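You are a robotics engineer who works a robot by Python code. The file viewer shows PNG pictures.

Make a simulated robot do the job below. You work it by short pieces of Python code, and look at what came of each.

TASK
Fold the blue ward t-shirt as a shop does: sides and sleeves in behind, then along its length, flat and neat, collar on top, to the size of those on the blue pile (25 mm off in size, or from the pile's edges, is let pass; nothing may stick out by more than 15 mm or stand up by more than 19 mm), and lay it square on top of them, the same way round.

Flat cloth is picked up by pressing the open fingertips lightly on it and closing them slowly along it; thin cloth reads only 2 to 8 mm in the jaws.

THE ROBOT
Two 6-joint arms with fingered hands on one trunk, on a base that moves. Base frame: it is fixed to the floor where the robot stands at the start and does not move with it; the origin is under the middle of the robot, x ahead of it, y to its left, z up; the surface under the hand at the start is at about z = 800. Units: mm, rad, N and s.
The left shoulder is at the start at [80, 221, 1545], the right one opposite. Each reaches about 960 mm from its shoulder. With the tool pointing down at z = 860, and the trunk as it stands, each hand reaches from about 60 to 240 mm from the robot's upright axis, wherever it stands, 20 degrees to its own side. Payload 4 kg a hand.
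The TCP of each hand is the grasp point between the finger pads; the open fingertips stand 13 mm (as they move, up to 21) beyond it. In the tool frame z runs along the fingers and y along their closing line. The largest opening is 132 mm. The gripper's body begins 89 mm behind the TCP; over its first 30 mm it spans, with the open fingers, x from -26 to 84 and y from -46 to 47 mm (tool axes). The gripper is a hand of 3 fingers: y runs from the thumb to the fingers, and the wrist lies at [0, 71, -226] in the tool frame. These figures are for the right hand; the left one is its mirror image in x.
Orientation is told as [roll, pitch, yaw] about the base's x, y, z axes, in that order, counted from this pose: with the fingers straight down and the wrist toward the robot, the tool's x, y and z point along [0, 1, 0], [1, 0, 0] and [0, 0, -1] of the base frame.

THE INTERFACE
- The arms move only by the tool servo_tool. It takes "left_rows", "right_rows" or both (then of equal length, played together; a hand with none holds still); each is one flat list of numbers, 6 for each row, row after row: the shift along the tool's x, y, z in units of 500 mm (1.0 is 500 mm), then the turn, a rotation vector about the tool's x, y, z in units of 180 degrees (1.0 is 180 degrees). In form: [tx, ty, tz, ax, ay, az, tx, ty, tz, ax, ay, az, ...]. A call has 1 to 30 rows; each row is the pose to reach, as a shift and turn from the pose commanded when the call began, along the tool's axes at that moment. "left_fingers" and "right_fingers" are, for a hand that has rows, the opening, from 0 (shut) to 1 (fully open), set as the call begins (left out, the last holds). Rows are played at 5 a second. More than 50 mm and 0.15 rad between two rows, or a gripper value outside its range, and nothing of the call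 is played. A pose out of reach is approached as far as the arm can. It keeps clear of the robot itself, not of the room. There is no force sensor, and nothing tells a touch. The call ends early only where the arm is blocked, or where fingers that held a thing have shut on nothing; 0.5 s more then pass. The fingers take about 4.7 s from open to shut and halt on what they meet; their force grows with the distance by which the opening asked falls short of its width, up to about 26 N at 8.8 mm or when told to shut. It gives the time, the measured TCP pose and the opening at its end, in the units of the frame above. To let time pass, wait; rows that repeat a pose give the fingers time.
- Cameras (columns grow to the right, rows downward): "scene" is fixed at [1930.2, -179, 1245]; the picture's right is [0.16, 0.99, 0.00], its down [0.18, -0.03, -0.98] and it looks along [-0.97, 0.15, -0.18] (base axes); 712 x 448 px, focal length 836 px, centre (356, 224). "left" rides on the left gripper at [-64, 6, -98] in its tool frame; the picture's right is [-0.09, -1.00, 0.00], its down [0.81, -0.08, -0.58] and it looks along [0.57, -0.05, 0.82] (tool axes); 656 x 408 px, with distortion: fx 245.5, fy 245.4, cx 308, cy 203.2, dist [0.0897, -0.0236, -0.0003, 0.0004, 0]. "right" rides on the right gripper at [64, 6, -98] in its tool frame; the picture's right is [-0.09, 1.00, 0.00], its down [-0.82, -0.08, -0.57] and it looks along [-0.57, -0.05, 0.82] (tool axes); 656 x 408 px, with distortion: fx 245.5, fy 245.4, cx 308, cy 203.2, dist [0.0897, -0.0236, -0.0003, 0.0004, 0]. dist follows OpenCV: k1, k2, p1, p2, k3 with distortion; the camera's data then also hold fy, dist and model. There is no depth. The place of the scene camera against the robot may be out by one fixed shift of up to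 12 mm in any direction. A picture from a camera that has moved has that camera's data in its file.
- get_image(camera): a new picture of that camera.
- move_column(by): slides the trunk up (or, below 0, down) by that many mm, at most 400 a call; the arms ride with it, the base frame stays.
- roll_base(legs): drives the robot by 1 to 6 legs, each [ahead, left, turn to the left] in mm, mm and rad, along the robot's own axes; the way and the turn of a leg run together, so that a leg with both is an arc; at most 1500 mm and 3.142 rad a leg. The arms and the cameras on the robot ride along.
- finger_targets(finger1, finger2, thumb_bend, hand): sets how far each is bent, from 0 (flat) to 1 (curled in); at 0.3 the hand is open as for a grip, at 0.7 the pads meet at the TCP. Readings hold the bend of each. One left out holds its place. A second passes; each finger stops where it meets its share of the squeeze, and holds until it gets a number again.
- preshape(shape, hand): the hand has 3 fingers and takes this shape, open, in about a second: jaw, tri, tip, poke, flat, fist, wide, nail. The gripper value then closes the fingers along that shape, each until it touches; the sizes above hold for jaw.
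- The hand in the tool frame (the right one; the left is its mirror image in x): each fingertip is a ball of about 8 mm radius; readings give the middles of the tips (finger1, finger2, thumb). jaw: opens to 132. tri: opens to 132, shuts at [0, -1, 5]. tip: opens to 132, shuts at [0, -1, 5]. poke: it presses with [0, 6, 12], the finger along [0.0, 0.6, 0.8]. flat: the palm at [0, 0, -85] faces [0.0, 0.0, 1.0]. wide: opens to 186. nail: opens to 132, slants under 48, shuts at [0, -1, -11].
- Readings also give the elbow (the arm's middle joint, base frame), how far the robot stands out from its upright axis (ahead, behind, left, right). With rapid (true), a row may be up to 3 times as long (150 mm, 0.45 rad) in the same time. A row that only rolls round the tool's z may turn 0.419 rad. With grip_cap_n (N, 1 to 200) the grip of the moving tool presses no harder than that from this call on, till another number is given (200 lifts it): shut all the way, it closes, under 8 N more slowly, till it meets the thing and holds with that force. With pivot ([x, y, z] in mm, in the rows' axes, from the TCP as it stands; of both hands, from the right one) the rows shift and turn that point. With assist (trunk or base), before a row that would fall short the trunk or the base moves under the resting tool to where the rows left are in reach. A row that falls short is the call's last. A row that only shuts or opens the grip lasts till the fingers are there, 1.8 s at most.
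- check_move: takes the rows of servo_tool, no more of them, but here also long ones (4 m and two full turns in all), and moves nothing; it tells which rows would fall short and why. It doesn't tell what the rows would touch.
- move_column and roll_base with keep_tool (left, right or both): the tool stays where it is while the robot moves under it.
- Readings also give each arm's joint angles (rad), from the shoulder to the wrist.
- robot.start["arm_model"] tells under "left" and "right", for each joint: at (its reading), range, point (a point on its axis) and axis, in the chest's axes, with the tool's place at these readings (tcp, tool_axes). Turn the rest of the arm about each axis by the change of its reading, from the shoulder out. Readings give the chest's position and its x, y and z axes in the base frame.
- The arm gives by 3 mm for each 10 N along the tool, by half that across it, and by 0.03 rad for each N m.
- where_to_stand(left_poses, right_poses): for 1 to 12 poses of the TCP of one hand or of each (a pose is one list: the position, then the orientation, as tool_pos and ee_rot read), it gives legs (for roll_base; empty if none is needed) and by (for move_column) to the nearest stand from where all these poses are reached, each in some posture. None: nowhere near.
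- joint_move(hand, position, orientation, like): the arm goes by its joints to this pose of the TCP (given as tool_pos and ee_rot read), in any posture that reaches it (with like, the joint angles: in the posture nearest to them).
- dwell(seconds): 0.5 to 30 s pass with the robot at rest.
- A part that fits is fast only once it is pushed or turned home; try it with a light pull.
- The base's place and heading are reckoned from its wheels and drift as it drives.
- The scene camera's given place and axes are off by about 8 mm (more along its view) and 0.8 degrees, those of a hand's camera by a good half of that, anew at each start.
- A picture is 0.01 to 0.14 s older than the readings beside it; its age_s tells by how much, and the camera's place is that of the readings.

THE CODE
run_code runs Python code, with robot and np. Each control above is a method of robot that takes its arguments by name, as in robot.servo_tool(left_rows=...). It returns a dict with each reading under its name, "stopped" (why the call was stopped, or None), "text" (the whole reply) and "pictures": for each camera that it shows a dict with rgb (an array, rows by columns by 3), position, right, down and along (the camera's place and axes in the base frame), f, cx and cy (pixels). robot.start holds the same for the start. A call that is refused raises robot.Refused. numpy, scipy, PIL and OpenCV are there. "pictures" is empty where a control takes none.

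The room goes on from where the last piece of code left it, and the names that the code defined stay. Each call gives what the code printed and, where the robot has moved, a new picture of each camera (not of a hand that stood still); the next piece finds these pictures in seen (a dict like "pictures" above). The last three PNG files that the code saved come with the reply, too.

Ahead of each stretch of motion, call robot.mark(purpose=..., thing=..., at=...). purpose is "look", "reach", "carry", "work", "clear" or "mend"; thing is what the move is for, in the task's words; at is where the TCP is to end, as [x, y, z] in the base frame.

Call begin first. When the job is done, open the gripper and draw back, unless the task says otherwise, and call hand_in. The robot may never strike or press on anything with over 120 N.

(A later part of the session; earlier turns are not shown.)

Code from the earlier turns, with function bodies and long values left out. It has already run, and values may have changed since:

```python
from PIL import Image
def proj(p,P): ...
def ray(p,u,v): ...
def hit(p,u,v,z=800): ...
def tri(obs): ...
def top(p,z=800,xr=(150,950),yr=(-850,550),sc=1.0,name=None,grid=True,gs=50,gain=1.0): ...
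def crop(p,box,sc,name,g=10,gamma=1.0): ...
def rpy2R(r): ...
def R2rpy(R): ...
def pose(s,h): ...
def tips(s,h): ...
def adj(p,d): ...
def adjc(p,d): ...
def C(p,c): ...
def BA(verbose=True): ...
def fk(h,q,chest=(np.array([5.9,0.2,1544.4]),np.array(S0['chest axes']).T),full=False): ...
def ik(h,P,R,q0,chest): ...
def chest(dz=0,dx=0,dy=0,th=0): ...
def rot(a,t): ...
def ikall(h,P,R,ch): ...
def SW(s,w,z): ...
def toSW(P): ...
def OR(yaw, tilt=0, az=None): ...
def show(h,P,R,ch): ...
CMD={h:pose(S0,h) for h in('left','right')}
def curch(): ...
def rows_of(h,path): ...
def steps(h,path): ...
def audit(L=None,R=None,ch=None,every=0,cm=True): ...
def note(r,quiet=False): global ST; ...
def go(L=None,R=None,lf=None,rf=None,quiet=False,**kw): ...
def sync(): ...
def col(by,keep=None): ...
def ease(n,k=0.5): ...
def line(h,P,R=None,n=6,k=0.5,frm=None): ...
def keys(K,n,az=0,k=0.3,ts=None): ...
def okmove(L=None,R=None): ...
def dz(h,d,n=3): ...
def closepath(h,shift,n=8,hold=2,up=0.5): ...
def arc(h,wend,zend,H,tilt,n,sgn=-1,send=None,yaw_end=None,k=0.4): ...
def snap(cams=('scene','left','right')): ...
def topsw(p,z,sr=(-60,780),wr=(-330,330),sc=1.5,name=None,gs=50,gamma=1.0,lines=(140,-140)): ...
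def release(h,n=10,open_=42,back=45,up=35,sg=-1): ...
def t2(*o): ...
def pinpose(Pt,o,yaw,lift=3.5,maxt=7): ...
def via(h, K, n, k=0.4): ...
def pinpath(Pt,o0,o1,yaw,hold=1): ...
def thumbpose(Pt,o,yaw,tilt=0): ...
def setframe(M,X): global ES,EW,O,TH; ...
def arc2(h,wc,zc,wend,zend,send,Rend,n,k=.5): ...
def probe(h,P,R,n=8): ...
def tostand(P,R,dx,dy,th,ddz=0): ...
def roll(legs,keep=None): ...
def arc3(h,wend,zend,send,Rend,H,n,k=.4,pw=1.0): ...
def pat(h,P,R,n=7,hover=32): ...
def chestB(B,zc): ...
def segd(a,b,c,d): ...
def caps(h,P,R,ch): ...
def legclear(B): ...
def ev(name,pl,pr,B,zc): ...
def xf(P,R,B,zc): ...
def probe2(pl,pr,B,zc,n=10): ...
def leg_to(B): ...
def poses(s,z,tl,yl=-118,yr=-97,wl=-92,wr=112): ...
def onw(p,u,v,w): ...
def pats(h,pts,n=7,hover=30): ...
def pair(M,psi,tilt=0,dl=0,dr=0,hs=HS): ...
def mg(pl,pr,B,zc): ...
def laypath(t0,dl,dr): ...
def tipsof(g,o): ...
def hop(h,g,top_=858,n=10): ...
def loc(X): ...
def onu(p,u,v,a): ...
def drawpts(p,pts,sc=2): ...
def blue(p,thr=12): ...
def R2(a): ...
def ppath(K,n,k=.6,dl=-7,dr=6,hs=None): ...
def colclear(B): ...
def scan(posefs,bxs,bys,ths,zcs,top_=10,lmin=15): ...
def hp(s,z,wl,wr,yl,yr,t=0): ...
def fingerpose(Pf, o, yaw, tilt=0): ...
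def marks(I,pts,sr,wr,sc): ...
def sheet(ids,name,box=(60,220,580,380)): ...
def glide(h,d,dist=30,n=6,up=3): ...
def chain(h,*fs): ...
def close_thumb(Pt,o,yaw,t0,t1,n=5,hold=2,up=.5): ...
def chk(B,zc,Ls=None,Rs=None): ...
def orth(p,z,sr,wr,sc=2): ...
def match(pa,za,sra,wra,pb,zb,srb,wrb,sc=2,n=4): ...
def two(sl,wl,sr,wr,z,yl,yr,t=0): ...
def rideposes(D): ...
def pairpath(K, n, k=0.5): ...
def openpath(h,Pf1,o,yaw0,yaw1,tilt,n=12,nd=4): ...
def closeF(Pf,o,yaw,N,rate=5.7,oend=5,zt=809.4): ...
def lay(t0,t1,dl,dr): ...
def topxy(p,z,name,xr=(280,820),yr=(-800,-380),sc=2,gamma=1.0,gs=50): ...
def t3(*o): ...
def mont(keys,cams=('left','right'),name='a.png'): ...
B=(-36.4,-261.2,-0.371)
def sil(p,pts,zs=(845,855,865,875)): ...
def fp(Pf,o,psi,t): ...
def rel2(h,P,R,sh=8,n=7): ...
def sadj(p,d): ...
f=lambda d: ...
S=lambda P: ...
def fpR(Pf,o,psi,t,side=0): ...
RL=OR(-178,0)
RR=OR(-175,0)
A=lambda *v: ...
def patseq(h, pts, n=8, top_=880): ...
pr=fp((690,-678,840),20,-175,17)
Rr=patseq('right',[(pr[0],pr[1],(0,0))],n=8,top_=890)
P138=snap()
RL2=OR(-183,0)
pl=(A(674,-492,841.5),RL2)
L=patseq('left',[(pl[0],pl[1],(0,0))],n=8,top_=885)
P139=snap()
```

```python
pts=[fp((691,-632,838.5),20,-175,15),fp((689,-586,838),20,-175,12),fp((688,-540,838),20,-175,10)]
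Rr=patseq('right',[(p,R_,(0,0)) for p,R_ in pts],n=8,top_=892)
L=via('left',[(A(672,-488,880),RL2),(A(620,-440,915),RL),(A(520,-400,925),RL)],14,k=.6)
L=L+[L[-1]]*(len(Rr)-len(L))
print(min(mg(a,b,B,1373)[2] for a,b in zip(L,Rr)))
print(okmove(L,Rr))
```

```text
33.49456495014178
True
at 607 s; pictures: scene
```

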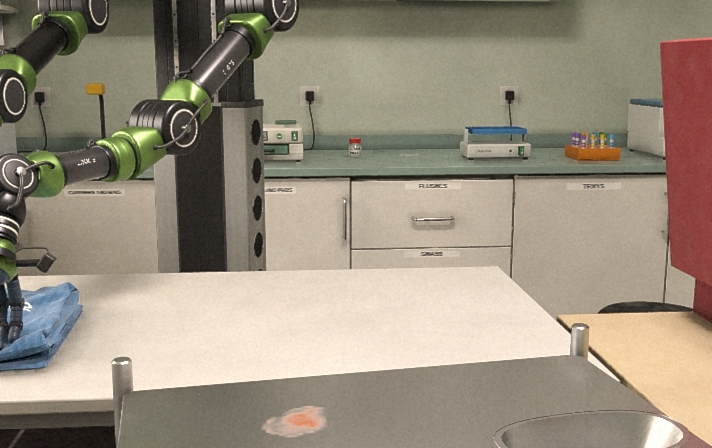

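```python
L=via('left',[(A(672,-486,880),RL2),(A(630,-430,915),RL),(A(520,-385,925),RL)],10,k=.6)
L=L+[L[-1]]*(len(Rr)-len(L))
print([round(mg(a,b,B,1373)[2]) for a,b in zip(L,Rr)])
if okmove(L,Rr):
    robot.mark(purpose='work',thing='blue ward t-shirt: crease the fold flat',at=[float(v) for v in Rr[-1][0]])
    r=go(L,Rr)
P140=snap()
crop(P140['scene'],(0,240,140,380),7,'s140.png',g=0)
Image.fromarray(P140['left']['rgb']).resize((1312,816),Image.BICUBIC).save('l140.png')
Image.fromarray(P140['right']['rgb']).resize((1312,816),Image.BICUBIC).save('r140.png')
```

```text
[70, 73, 80, 81, 86, 106, 113, 116, 112, 109, 109, 108, 95, 81, 81, 81, 80, 80, 81, 80, 77, 61, 47, 48, 49, 49, 49]
t 613.4 stopped None chest [-33.2, -262.6, 1371.9] base [-36.4, -261.2, -0.371]
  left [ 520.6 -383.8  923.7] err [ 0.6  1.2 -1.3] [-0.004 -0.    -0.007] w 19.8 tips [[18.4, 4.3], [16.9, 5.4], [-19.0, 4.2]] low [911.4 910.3 911.5]
  right [ 704.  -538.3  845.8] err [-0.8  0.2 -0.4] [-0.002 -0.002  0.005] w 20.3 tips [[18.0, 5.1], [17.6, 5.6], [-18.9, 4.0]] low [829.7 829.2 837.2]
at 613 s; pictures: scene, right, left, s140.png, l140.png, r140.png
```

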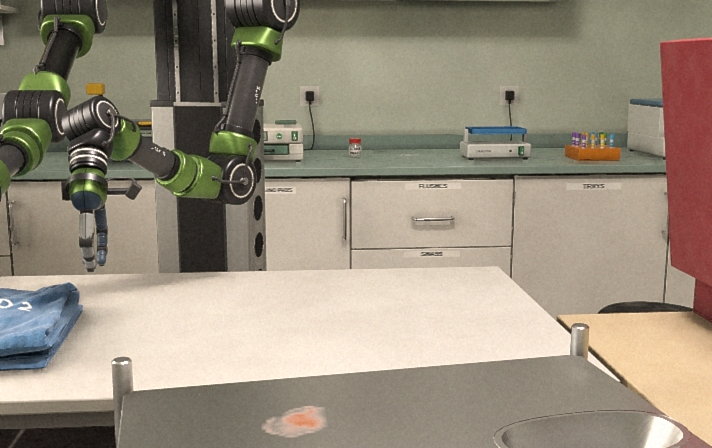

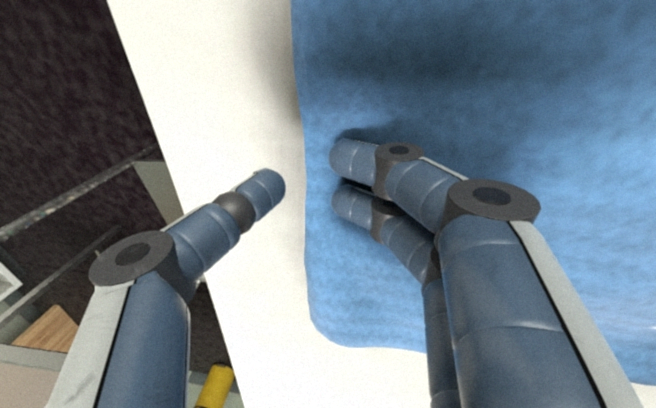

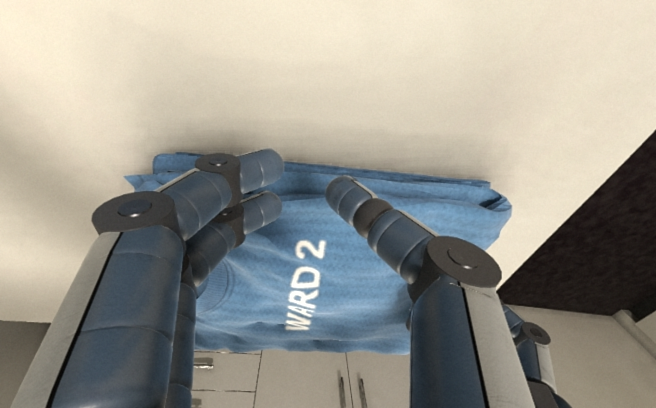

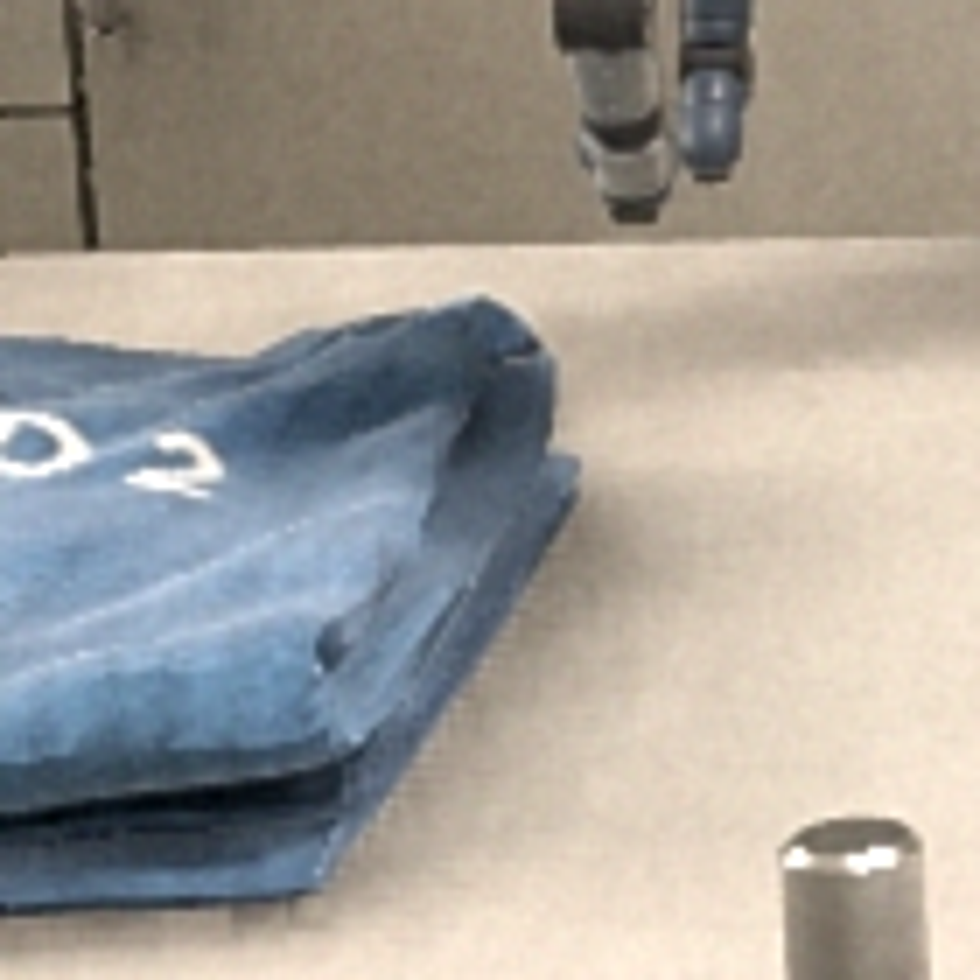

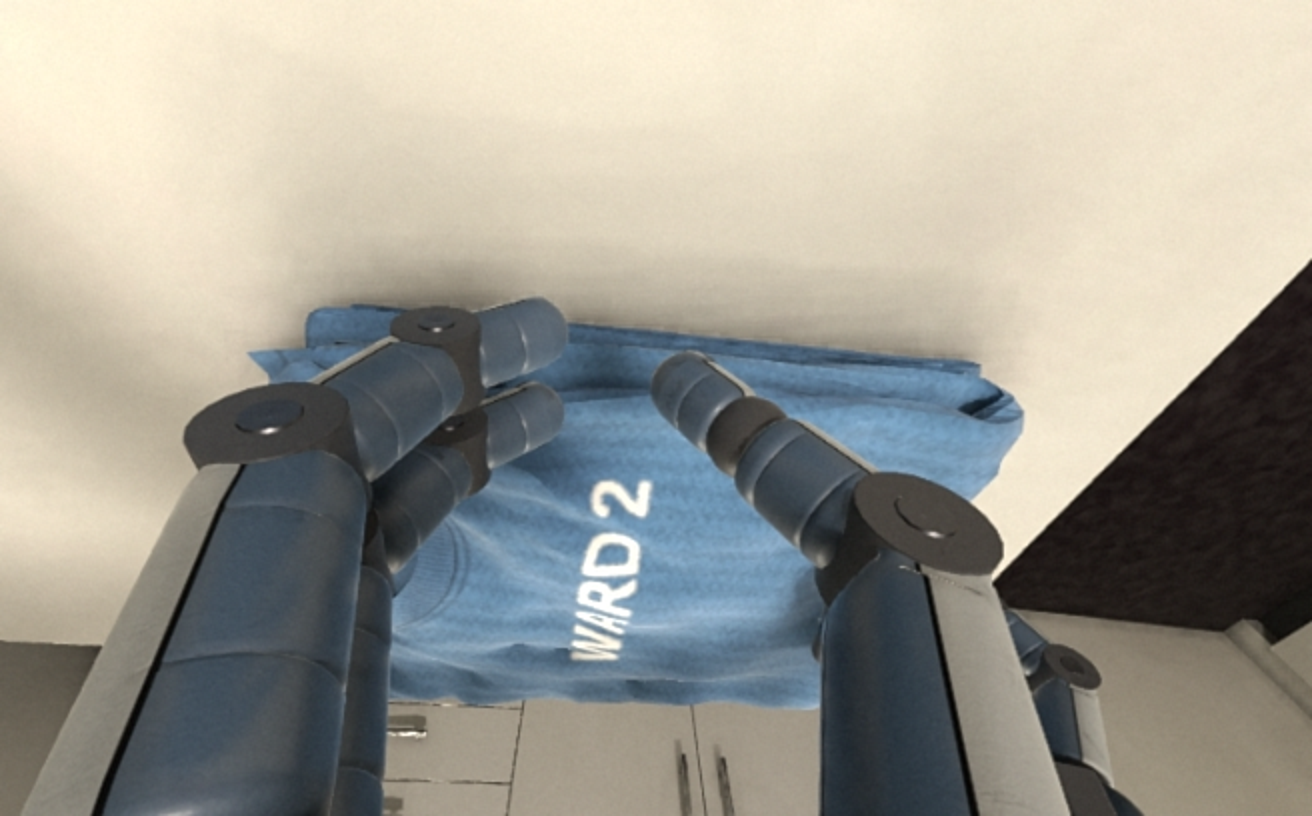

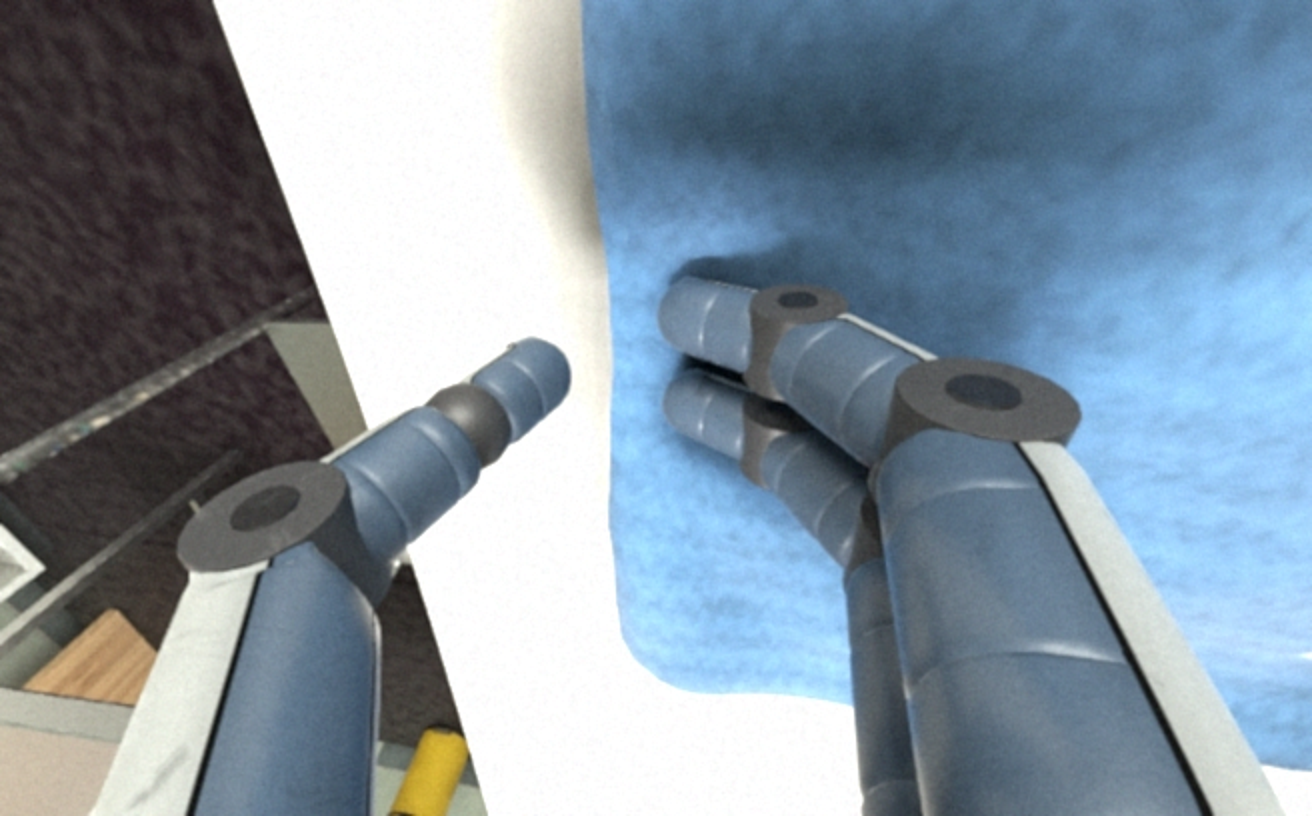

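```python
p,Q=CMD['right']
Rr=via('right',[(p+A(0,-2,40),Q),(A(660,-620,925),OR(-175,5,5)),(A(560,-765,930),RR)],18,k=.6)
L=line('left',A(530,-365,930),RL,n=18)
print([round(mg(a,b,B,1373)[2]) for a,b in zip(L,Rr)])
if okmove(L,Rr):
    robot.mark(purpose='clear',thing='blue ward t-shirt on the pile',at=[560,-765,930])
    r=go(L,Rr,lf=132,rf=132)
P141=snap()
crop(P141['scene'],(0,240,140,380),7,'s141.png',g=0)
Image.fromarray(P141['left']['rgb']).resize((1312,816),Image.BICUBIC).save('l141.png')
Image.fromarray(P141['right']['rgb']).resize((1312,816),Image.BICUBIC).save('r141.png')
```

```text
[49, 49, 49, 50, 58, 72, 90, 107, 123, 139, 155, 170, 183, 196, 207, 217, 225, 231]
t 617.9 stopped None chest [-33.6, -263.4, 1371.9] base [-36.4, -261.2, -0.371]
  left [ 530.6 -364.4  928.7] err [ 0.6  0.6 -1.3] [-0.004 -0.    -0.007] w 132.0 tips [[74.5, 4.5], [74.2, 4.8], [-74.5, 3.8]] low [916.1 915.9 916.9]
  right [ 559.7 -765.3  929.3] err [-0.3 -0.3 -0.7] [-0.003 -0.005  0.007] w 132.0 tips [[74.1, 4.2], [74.3, 5.4], [-74.6, 5.2]] low [916.8 915.5 916.5]
at 618 s; pictures: scene, right, left, s141.png, l141.png, r141.png
```

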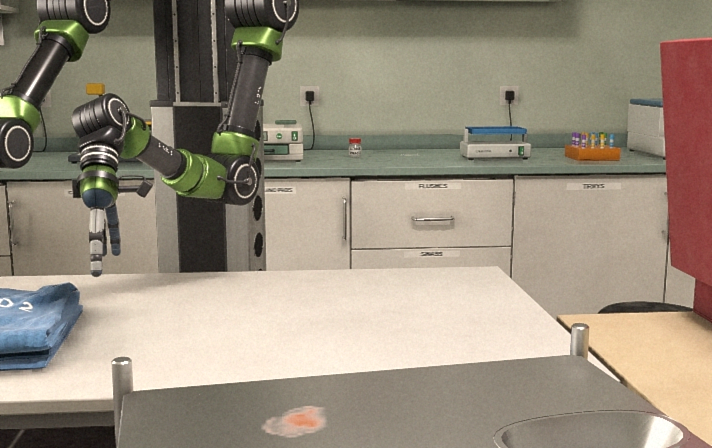

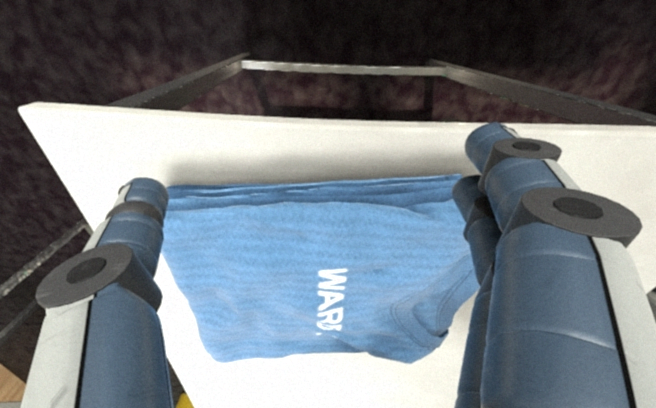

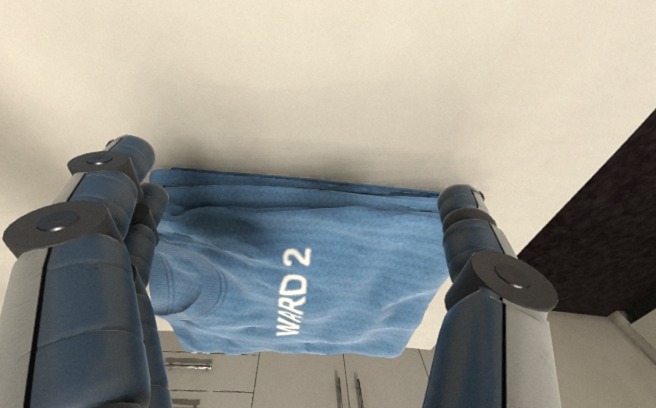

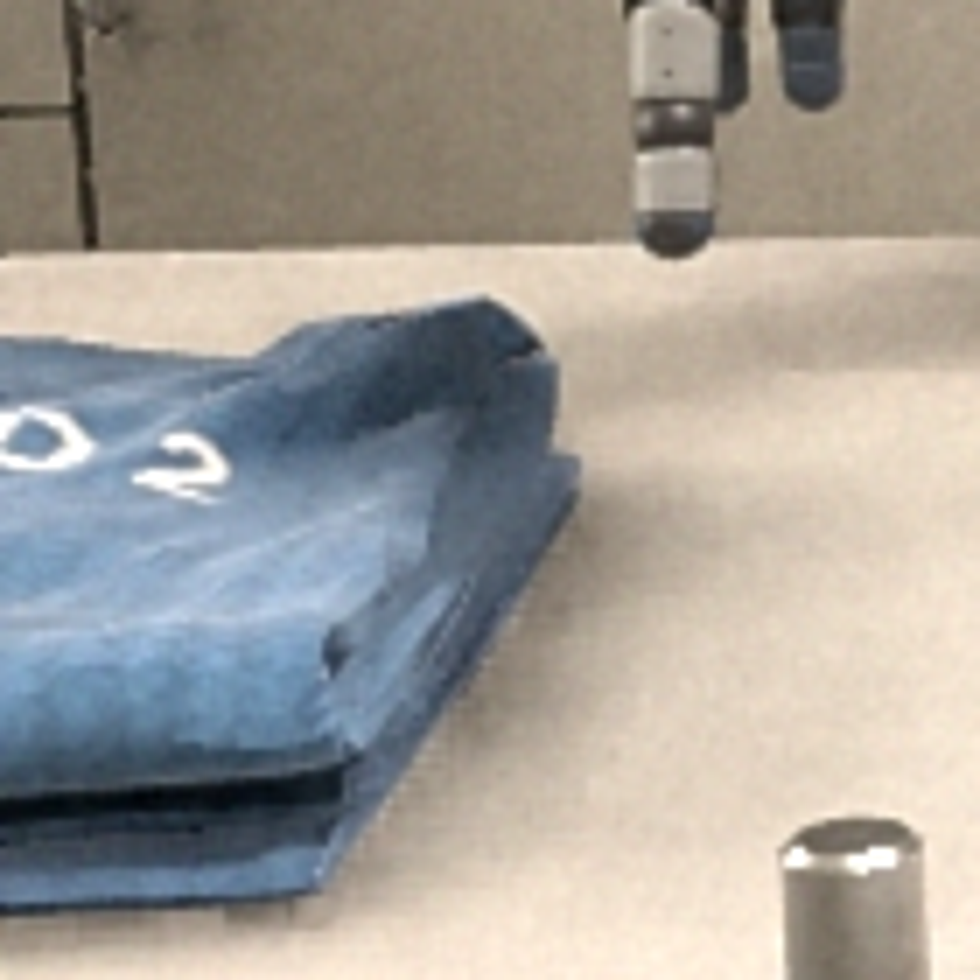

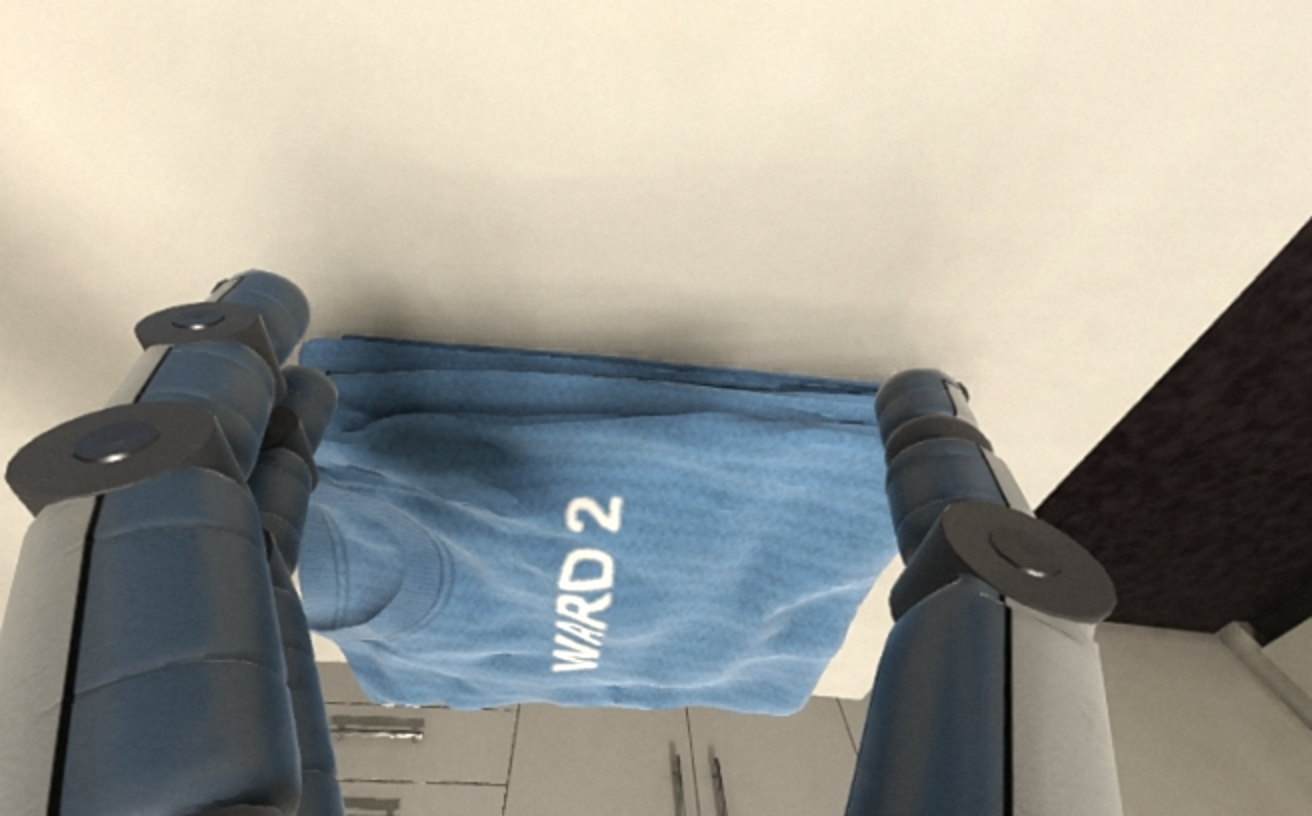

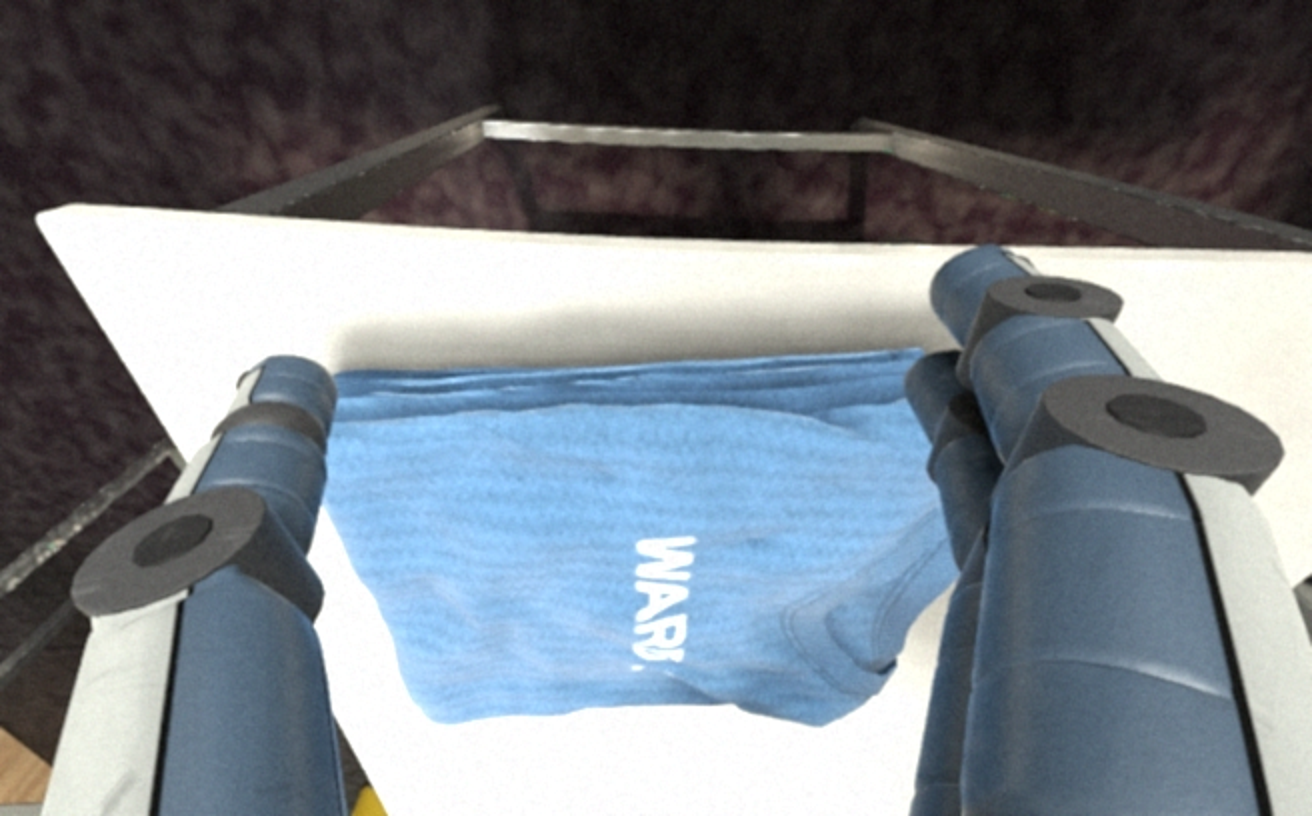

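```python
crop(P141['left'],(140,160,300,370),6,'a.png',g=10,gamma=0.8)
crop(P141['right'],(290,220,490,375),6,'b.png',g=10,gamma=2.2)
crop(P141['scene'],(0,270,90,375),10,'c.png',g=10,gamma=0.8)
```

```text
at 618 s; pictures: a.png, b.png, c.png
```

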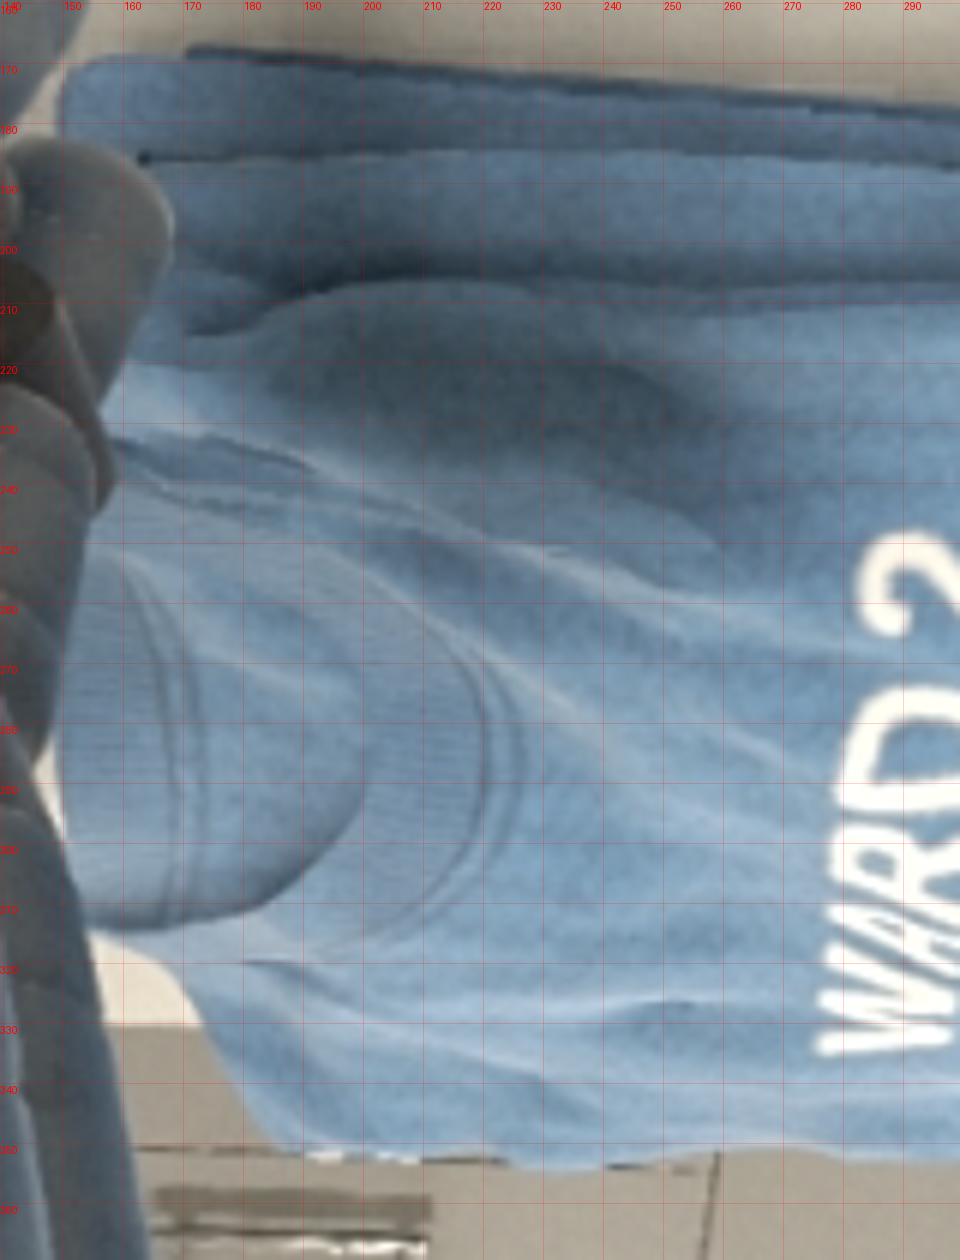

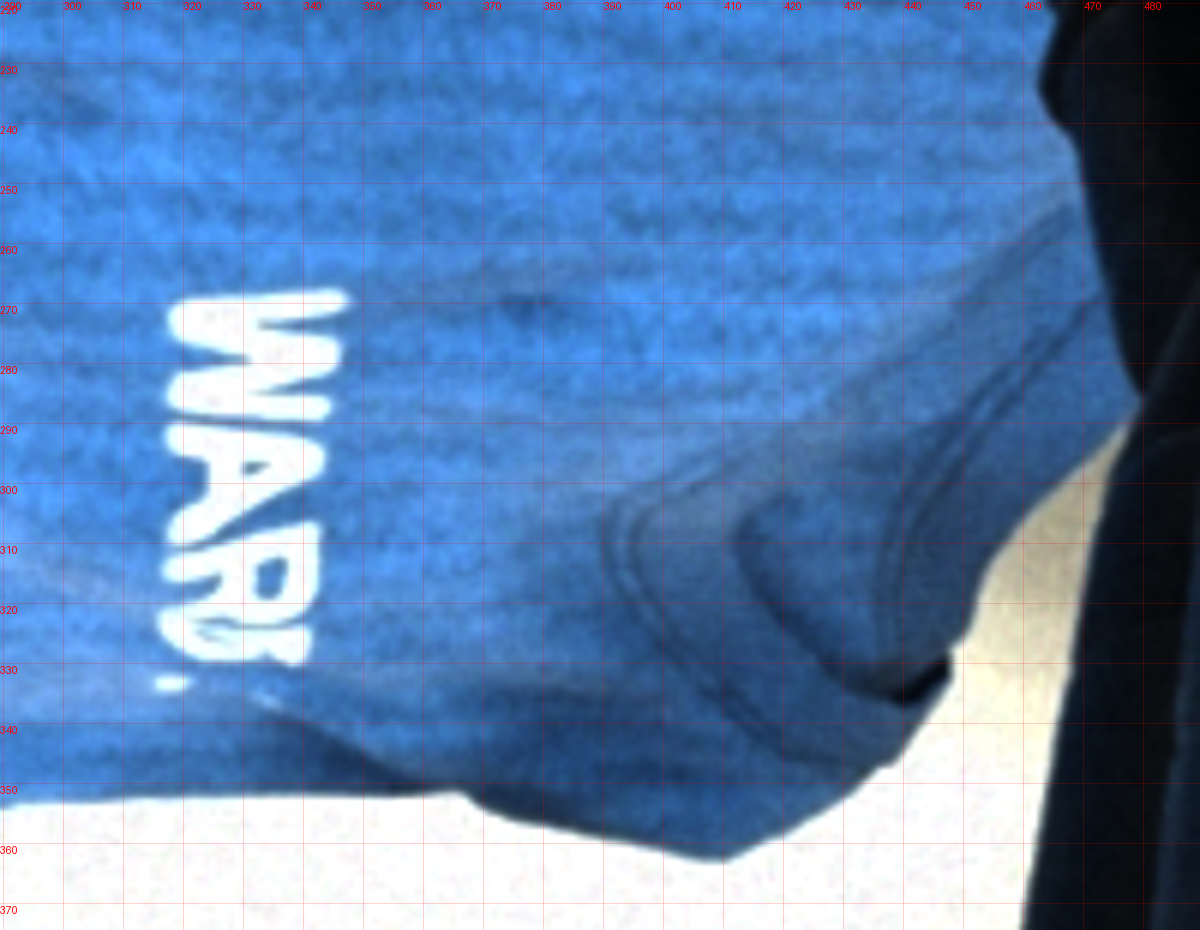

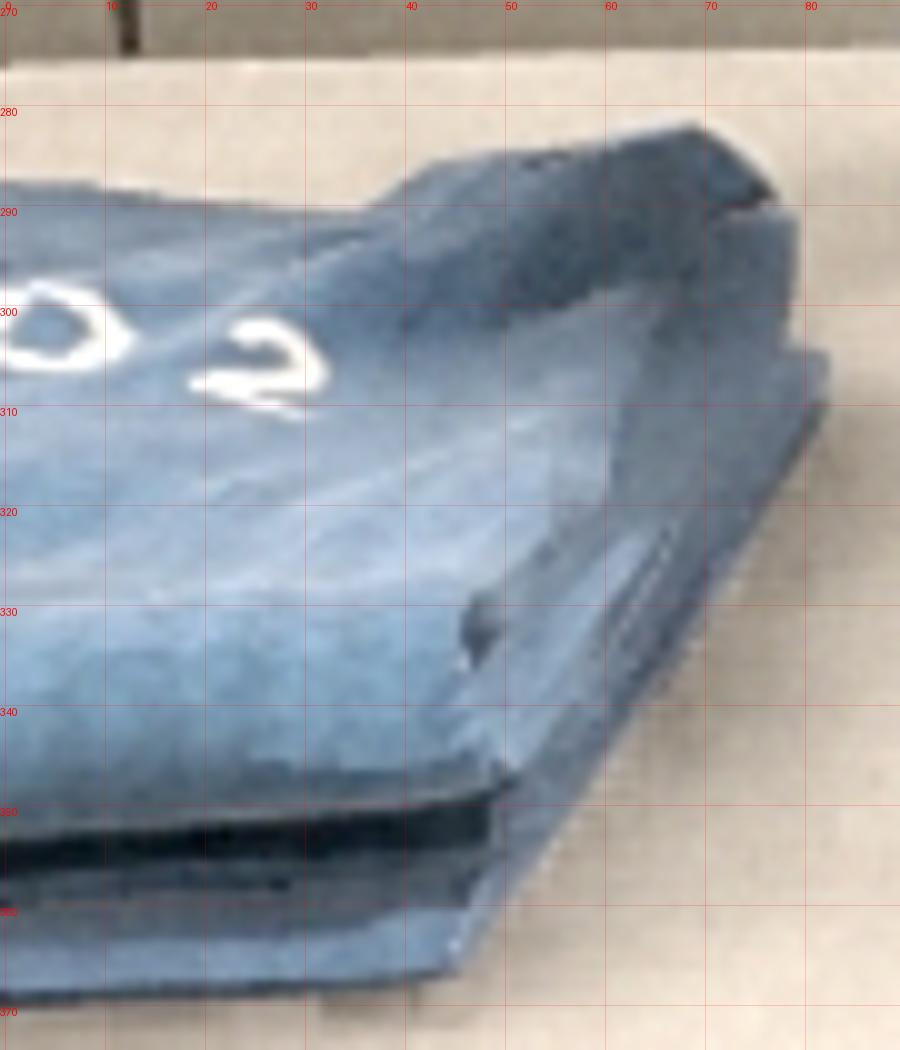

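```python
l=C(P141['left'],'left');rr=C(P141['right'],'right');s=S(P141)
print(l['position'],rr['position'],s['position'])
print('W top first', t3((l,277,334),(rr,345.5,269.3)))
print('W top third', t3((l,278,320.5),(rr,343,287)))
print('R hole', t3((l,285,303),(rr,334.5,316)))
print('2 foot', t3((l,308,267),(rr,318,333.5)), t3((l,308,267),(s,19.5,307.8)))
print('2 start', t3((l,289,263.5),(s,23.5,303)))
print('collar front bottom', t3((l,200,284),(rr,413,311)))
print('shoulder peak', t3((s,68.5,282),(rr,409,363)))
print('collar tip', t3((s,43,285.7),(rr,438,346.5)))
# silhouettes: ray heights at given y
def zy(c,u,v,ys):
    d=ray(c,u,v);return [ (c['position']+d*(y-c['position'][1])/d[1]).round(0).tolist() for y in ys]
for u,v in [(409,363),(366,352),(330,352),(295,353),(222,361),(260,357)]:
    print('R sil',u,v,zy(rr,u,v,[-440,-455,-470]))
for u,v in [(190,352),(232,354),(265,351),(300,353),(330,354),(390,357)]:
    print('L sil',u,v,zy(l,u,v,[-660,-675,-690]))
def zx(c,u,v,xs):
    d=ray(c,u,v);return [ (c['position']+d*(x-c['position'][0])/d[0]).round(0).tolist() for x in xs]
for u,v in [(40,329),(0,331),(40,345),(40,350),(0,353.5),(40,355),(40,367.5)]:
    print('S',u,v,zx(s,u,v,[670,685,700]))
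```

```text
[ 525.294 -300.32  1026.244] [ 557.436 -827.111 1027.06 ] [1918.447 -112.614 1240.314]
W top first ([522.4, -627.7, 859.6], [[-1.7, 0.2], [-2.2, -0.2]])
W top third ([522.2, -598.1, 858.8], [[-1.5, 0.2], [-1.8, -0.1]])
R hole ([528.7, -552.5, 864.4], [[-1.2, 0.1], [-1.2, -0.1]])
2 foot ([547.2, -499.2, 856.8], [[-2.1, -0.2], [-1.7, 0.1]]) ([549.4, -498.2, 855.9], [[0.2, -1.4], [-0.7, -0.6]])
2 start ([529.6, -495.9, 857.2], [[0.0, 0.1], [-0.0, 0.0]])
collar front bottom ([433.4, -546.7, 851.7], [[-1.5, 0.6], [-1.4, -0.6]])
shoulder peak ([419.7, -446.1, 864.1], [[0.1, -0.6], [-0.5, -1.0]])
collar tip ([395.6, -494.2, 858.4], [[1.2, -3.8], [-3.6, -6.3]])
R sil 409 363 [[417.0, -440.0, 863.0], [423.0, -455.0, 869.0], [428.0, -470.0, 875.0]]
R sil 366 352 [[474.0, -440.0, 850.0], [477.0, -455.0, 857.0], [481.0, -470.0, 864.0]]
R sil 330 352 [[526.0, -440.0, 851.0], [527.0, -455.0, 858.0], [529.0, -470.0, 865.0]]
R sil 295 353 [[577.0, -440.0, 853.0], [576.0, -455.0, 860.0], [575.0, -470.0, 867.0]]
R sil 222 361 [[679.0, -440.0, 863.0], [674.0, -455.0, 869.0], [669.0, -470.0, 875.0]]
R sil 260 357 [[626.0, -440.0, 858.0], [624.0, -455.0, 865.0], [621.0, -470.0, 871.0]]
L sil 190 352 [[417.0, -660.0, 869.0], [412.0, -675.0, 863.0], [408.0, -690.0, 856.0]]
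L sil 232 354 [[469.0, -660.0, 870.0], [467.0, -675.0, 864.0], [465.0, -690.0, 857.0]]
L sil 265 351 [[511.0, -660.0, 865.0], [510.0, -675.0, 858.0], [510.0, -690.0, 852.0]]
L sil 300 353 [[558.0, -660.0, 865.0], [559.0, -675.0, 859.0], [561.0, -690.0, 852.0]]
L sil 330 354 [[599.0, -660.0, 864.0], [602.0, -675.0, 858.0], [605.0, -690.0, 851.0]]
L sil 390 357 [[683.0, -660.0, 863.0], [689.0, -675.0, 856.0], [696.0, -690.0, 849.0]]
S 40 329 [[670.0, -436.0, 855.0], [685.0, -433.0, 860.0], [700.0, -429.0, 864.0]]
S 0 331 [[670.0, -494.0, 854.0], [685.0, -489.0, 859.0], [700.0, -485.0, 863.0]]
S 40 345 [[670.0, -438.0, 830.0], [685.0, -434.0, 835.0], [700.0, -430.0, 840.0]]
S 40 350 [[670.0, -439.0, 822.0], [685.0, -435.0, 827.0], [700.0, -431.0, 832.0]]
S 0 353.5 [[670.0, -496.0, 819.0], [685.0, -492.0, 824.0], [700.0, -487.0, 829.0]]
S 40 355 [[670.0, -439.0, 814.0], [685.0, -435.0, 819.0], [700.0, -431.0, 825.0]]
S 40 367.5 [[670.0, -440.0, 795.0], [685.0, -437.0, 800.0], [700.0, -433.0, 805.0]]
at 618 s; pictures: none, as the robot has not moved
```

```python
crop(P141['left'],(140,155,460,235),4,'a.png',g=10,gamma=0.8)
crop(P141['right'],(155,165,475,235),4,'b.png',g=10,gamma=1.6)
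I1=topxy(l,850,None,xr=(330,760),yr=(-760,-390),sc=2,gamma=0.9)
I2=topxy(rr,850,None,xr=(330,760),yr=(-760,-390),sc=2,gamma=1.8)
W=Image.new('RGB',(I1.width*2,I1.height));W.paste(I1,(0,0));W.paste(I2,(I1.width,0));W.save('c.png')
```

```text
at 618 s; pictures: a.png, b.png, c.png
```

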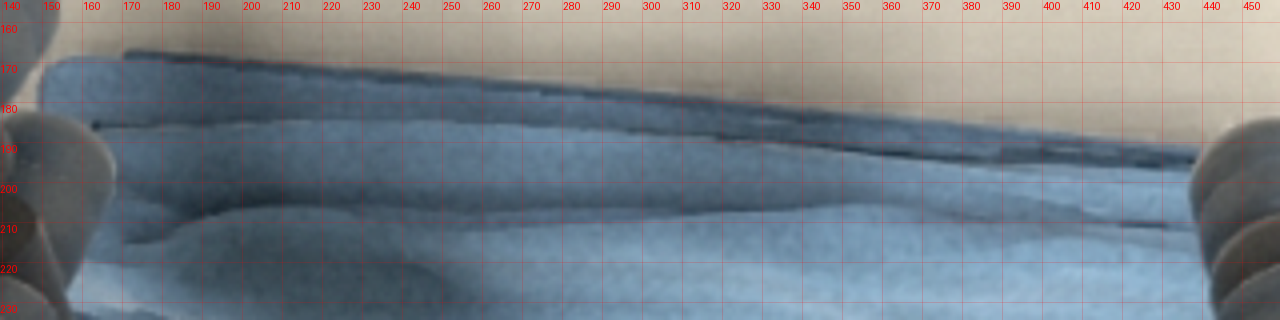

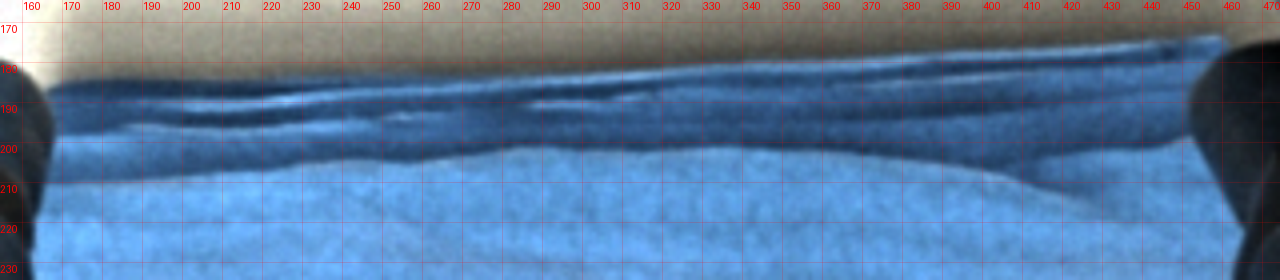

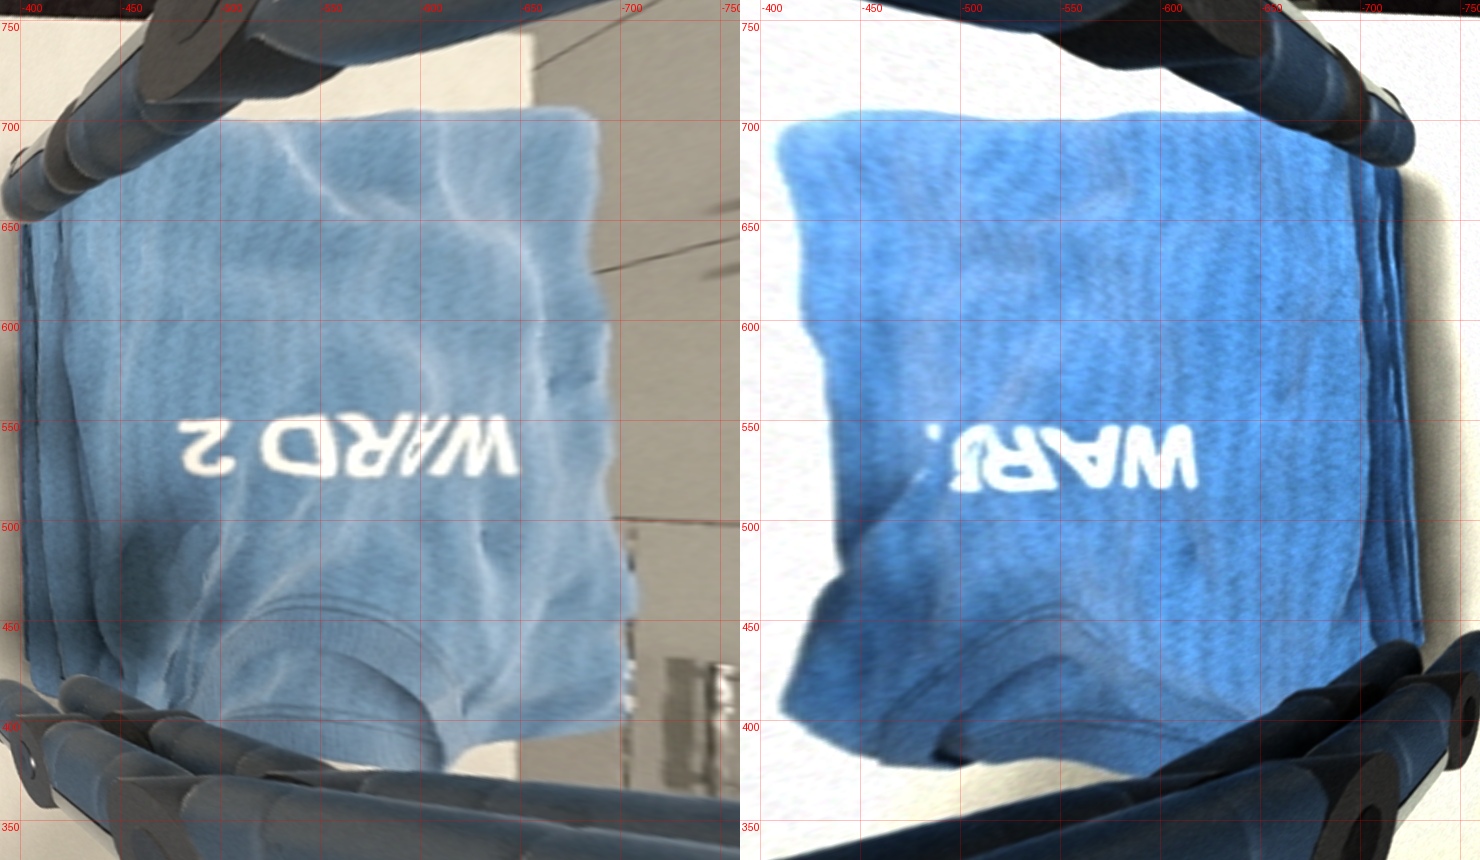

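```python
L=line('left',A(405,-400,915),RL,n=8)
Rr=line('right',A(410,-728,920),RR,n=8)
print([round(mg(a,b,B,1373)[2]) for a,b in zip(L,Rr)])
if okmove(L,Rr):
    robot.mark(purpose='reach',thing='shoulders of the blue ward t-shirt',at=[405,-400,915])
    r=go(L,Rr)
P142=snap()
Image.fromarray(P142['left']['rgb']).resize((1312,816),Image.BICUBIC).save('l142.png')
Image.fromarray(P142['right']['rgb']).resize((1312,816),Image.BICUBIC).save('r142.png')
l2=C(P142['left'],'left');r2=C(P142['right'],'right')
I1=topxy(l2,848,None,xr=(320,560),yr=(-760,-390),sc=2,gamma=0.9)
I2=topxy(r2,848,None,xr=(320,560),yr=(-760,-390),sc=2,gamma=1.5)
W=Image.new('RGB',(I1.width,I1.height*2));W.paste(I1,(0,0));W.paste(I2,(0,I1.height));W.save('c.png')
```

```text
[227, 221, 213, 206, 197, 190, 183, 177]
t 620.0 stopped None chest [-35.1, -263.1, 1371.9] base [-36.4, -261.2, -0.371]
  left [ 405.2 -399.1  913.5] err [ 0.2  0.9 -1.5] [-0.004 -0.002 -0.008] w 132.0 tips [[74.5, 4.5], [74.2, 4.8], [-74.5, 3.8]] low [900.8 900.6 901.8]
  right [ 409.7 -728.9  918.7] err [-0.3 -0.9 -1.3] [-0.002 -0.007  0.007] w 132.0 tips [[74.1, 4.2], [74.3, 5.4], [-74.6, 5.2]] low [906.  904.7 906. ]
at 620 s; pictures: scene, right, left, l142.png, r142.png, c.png
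```

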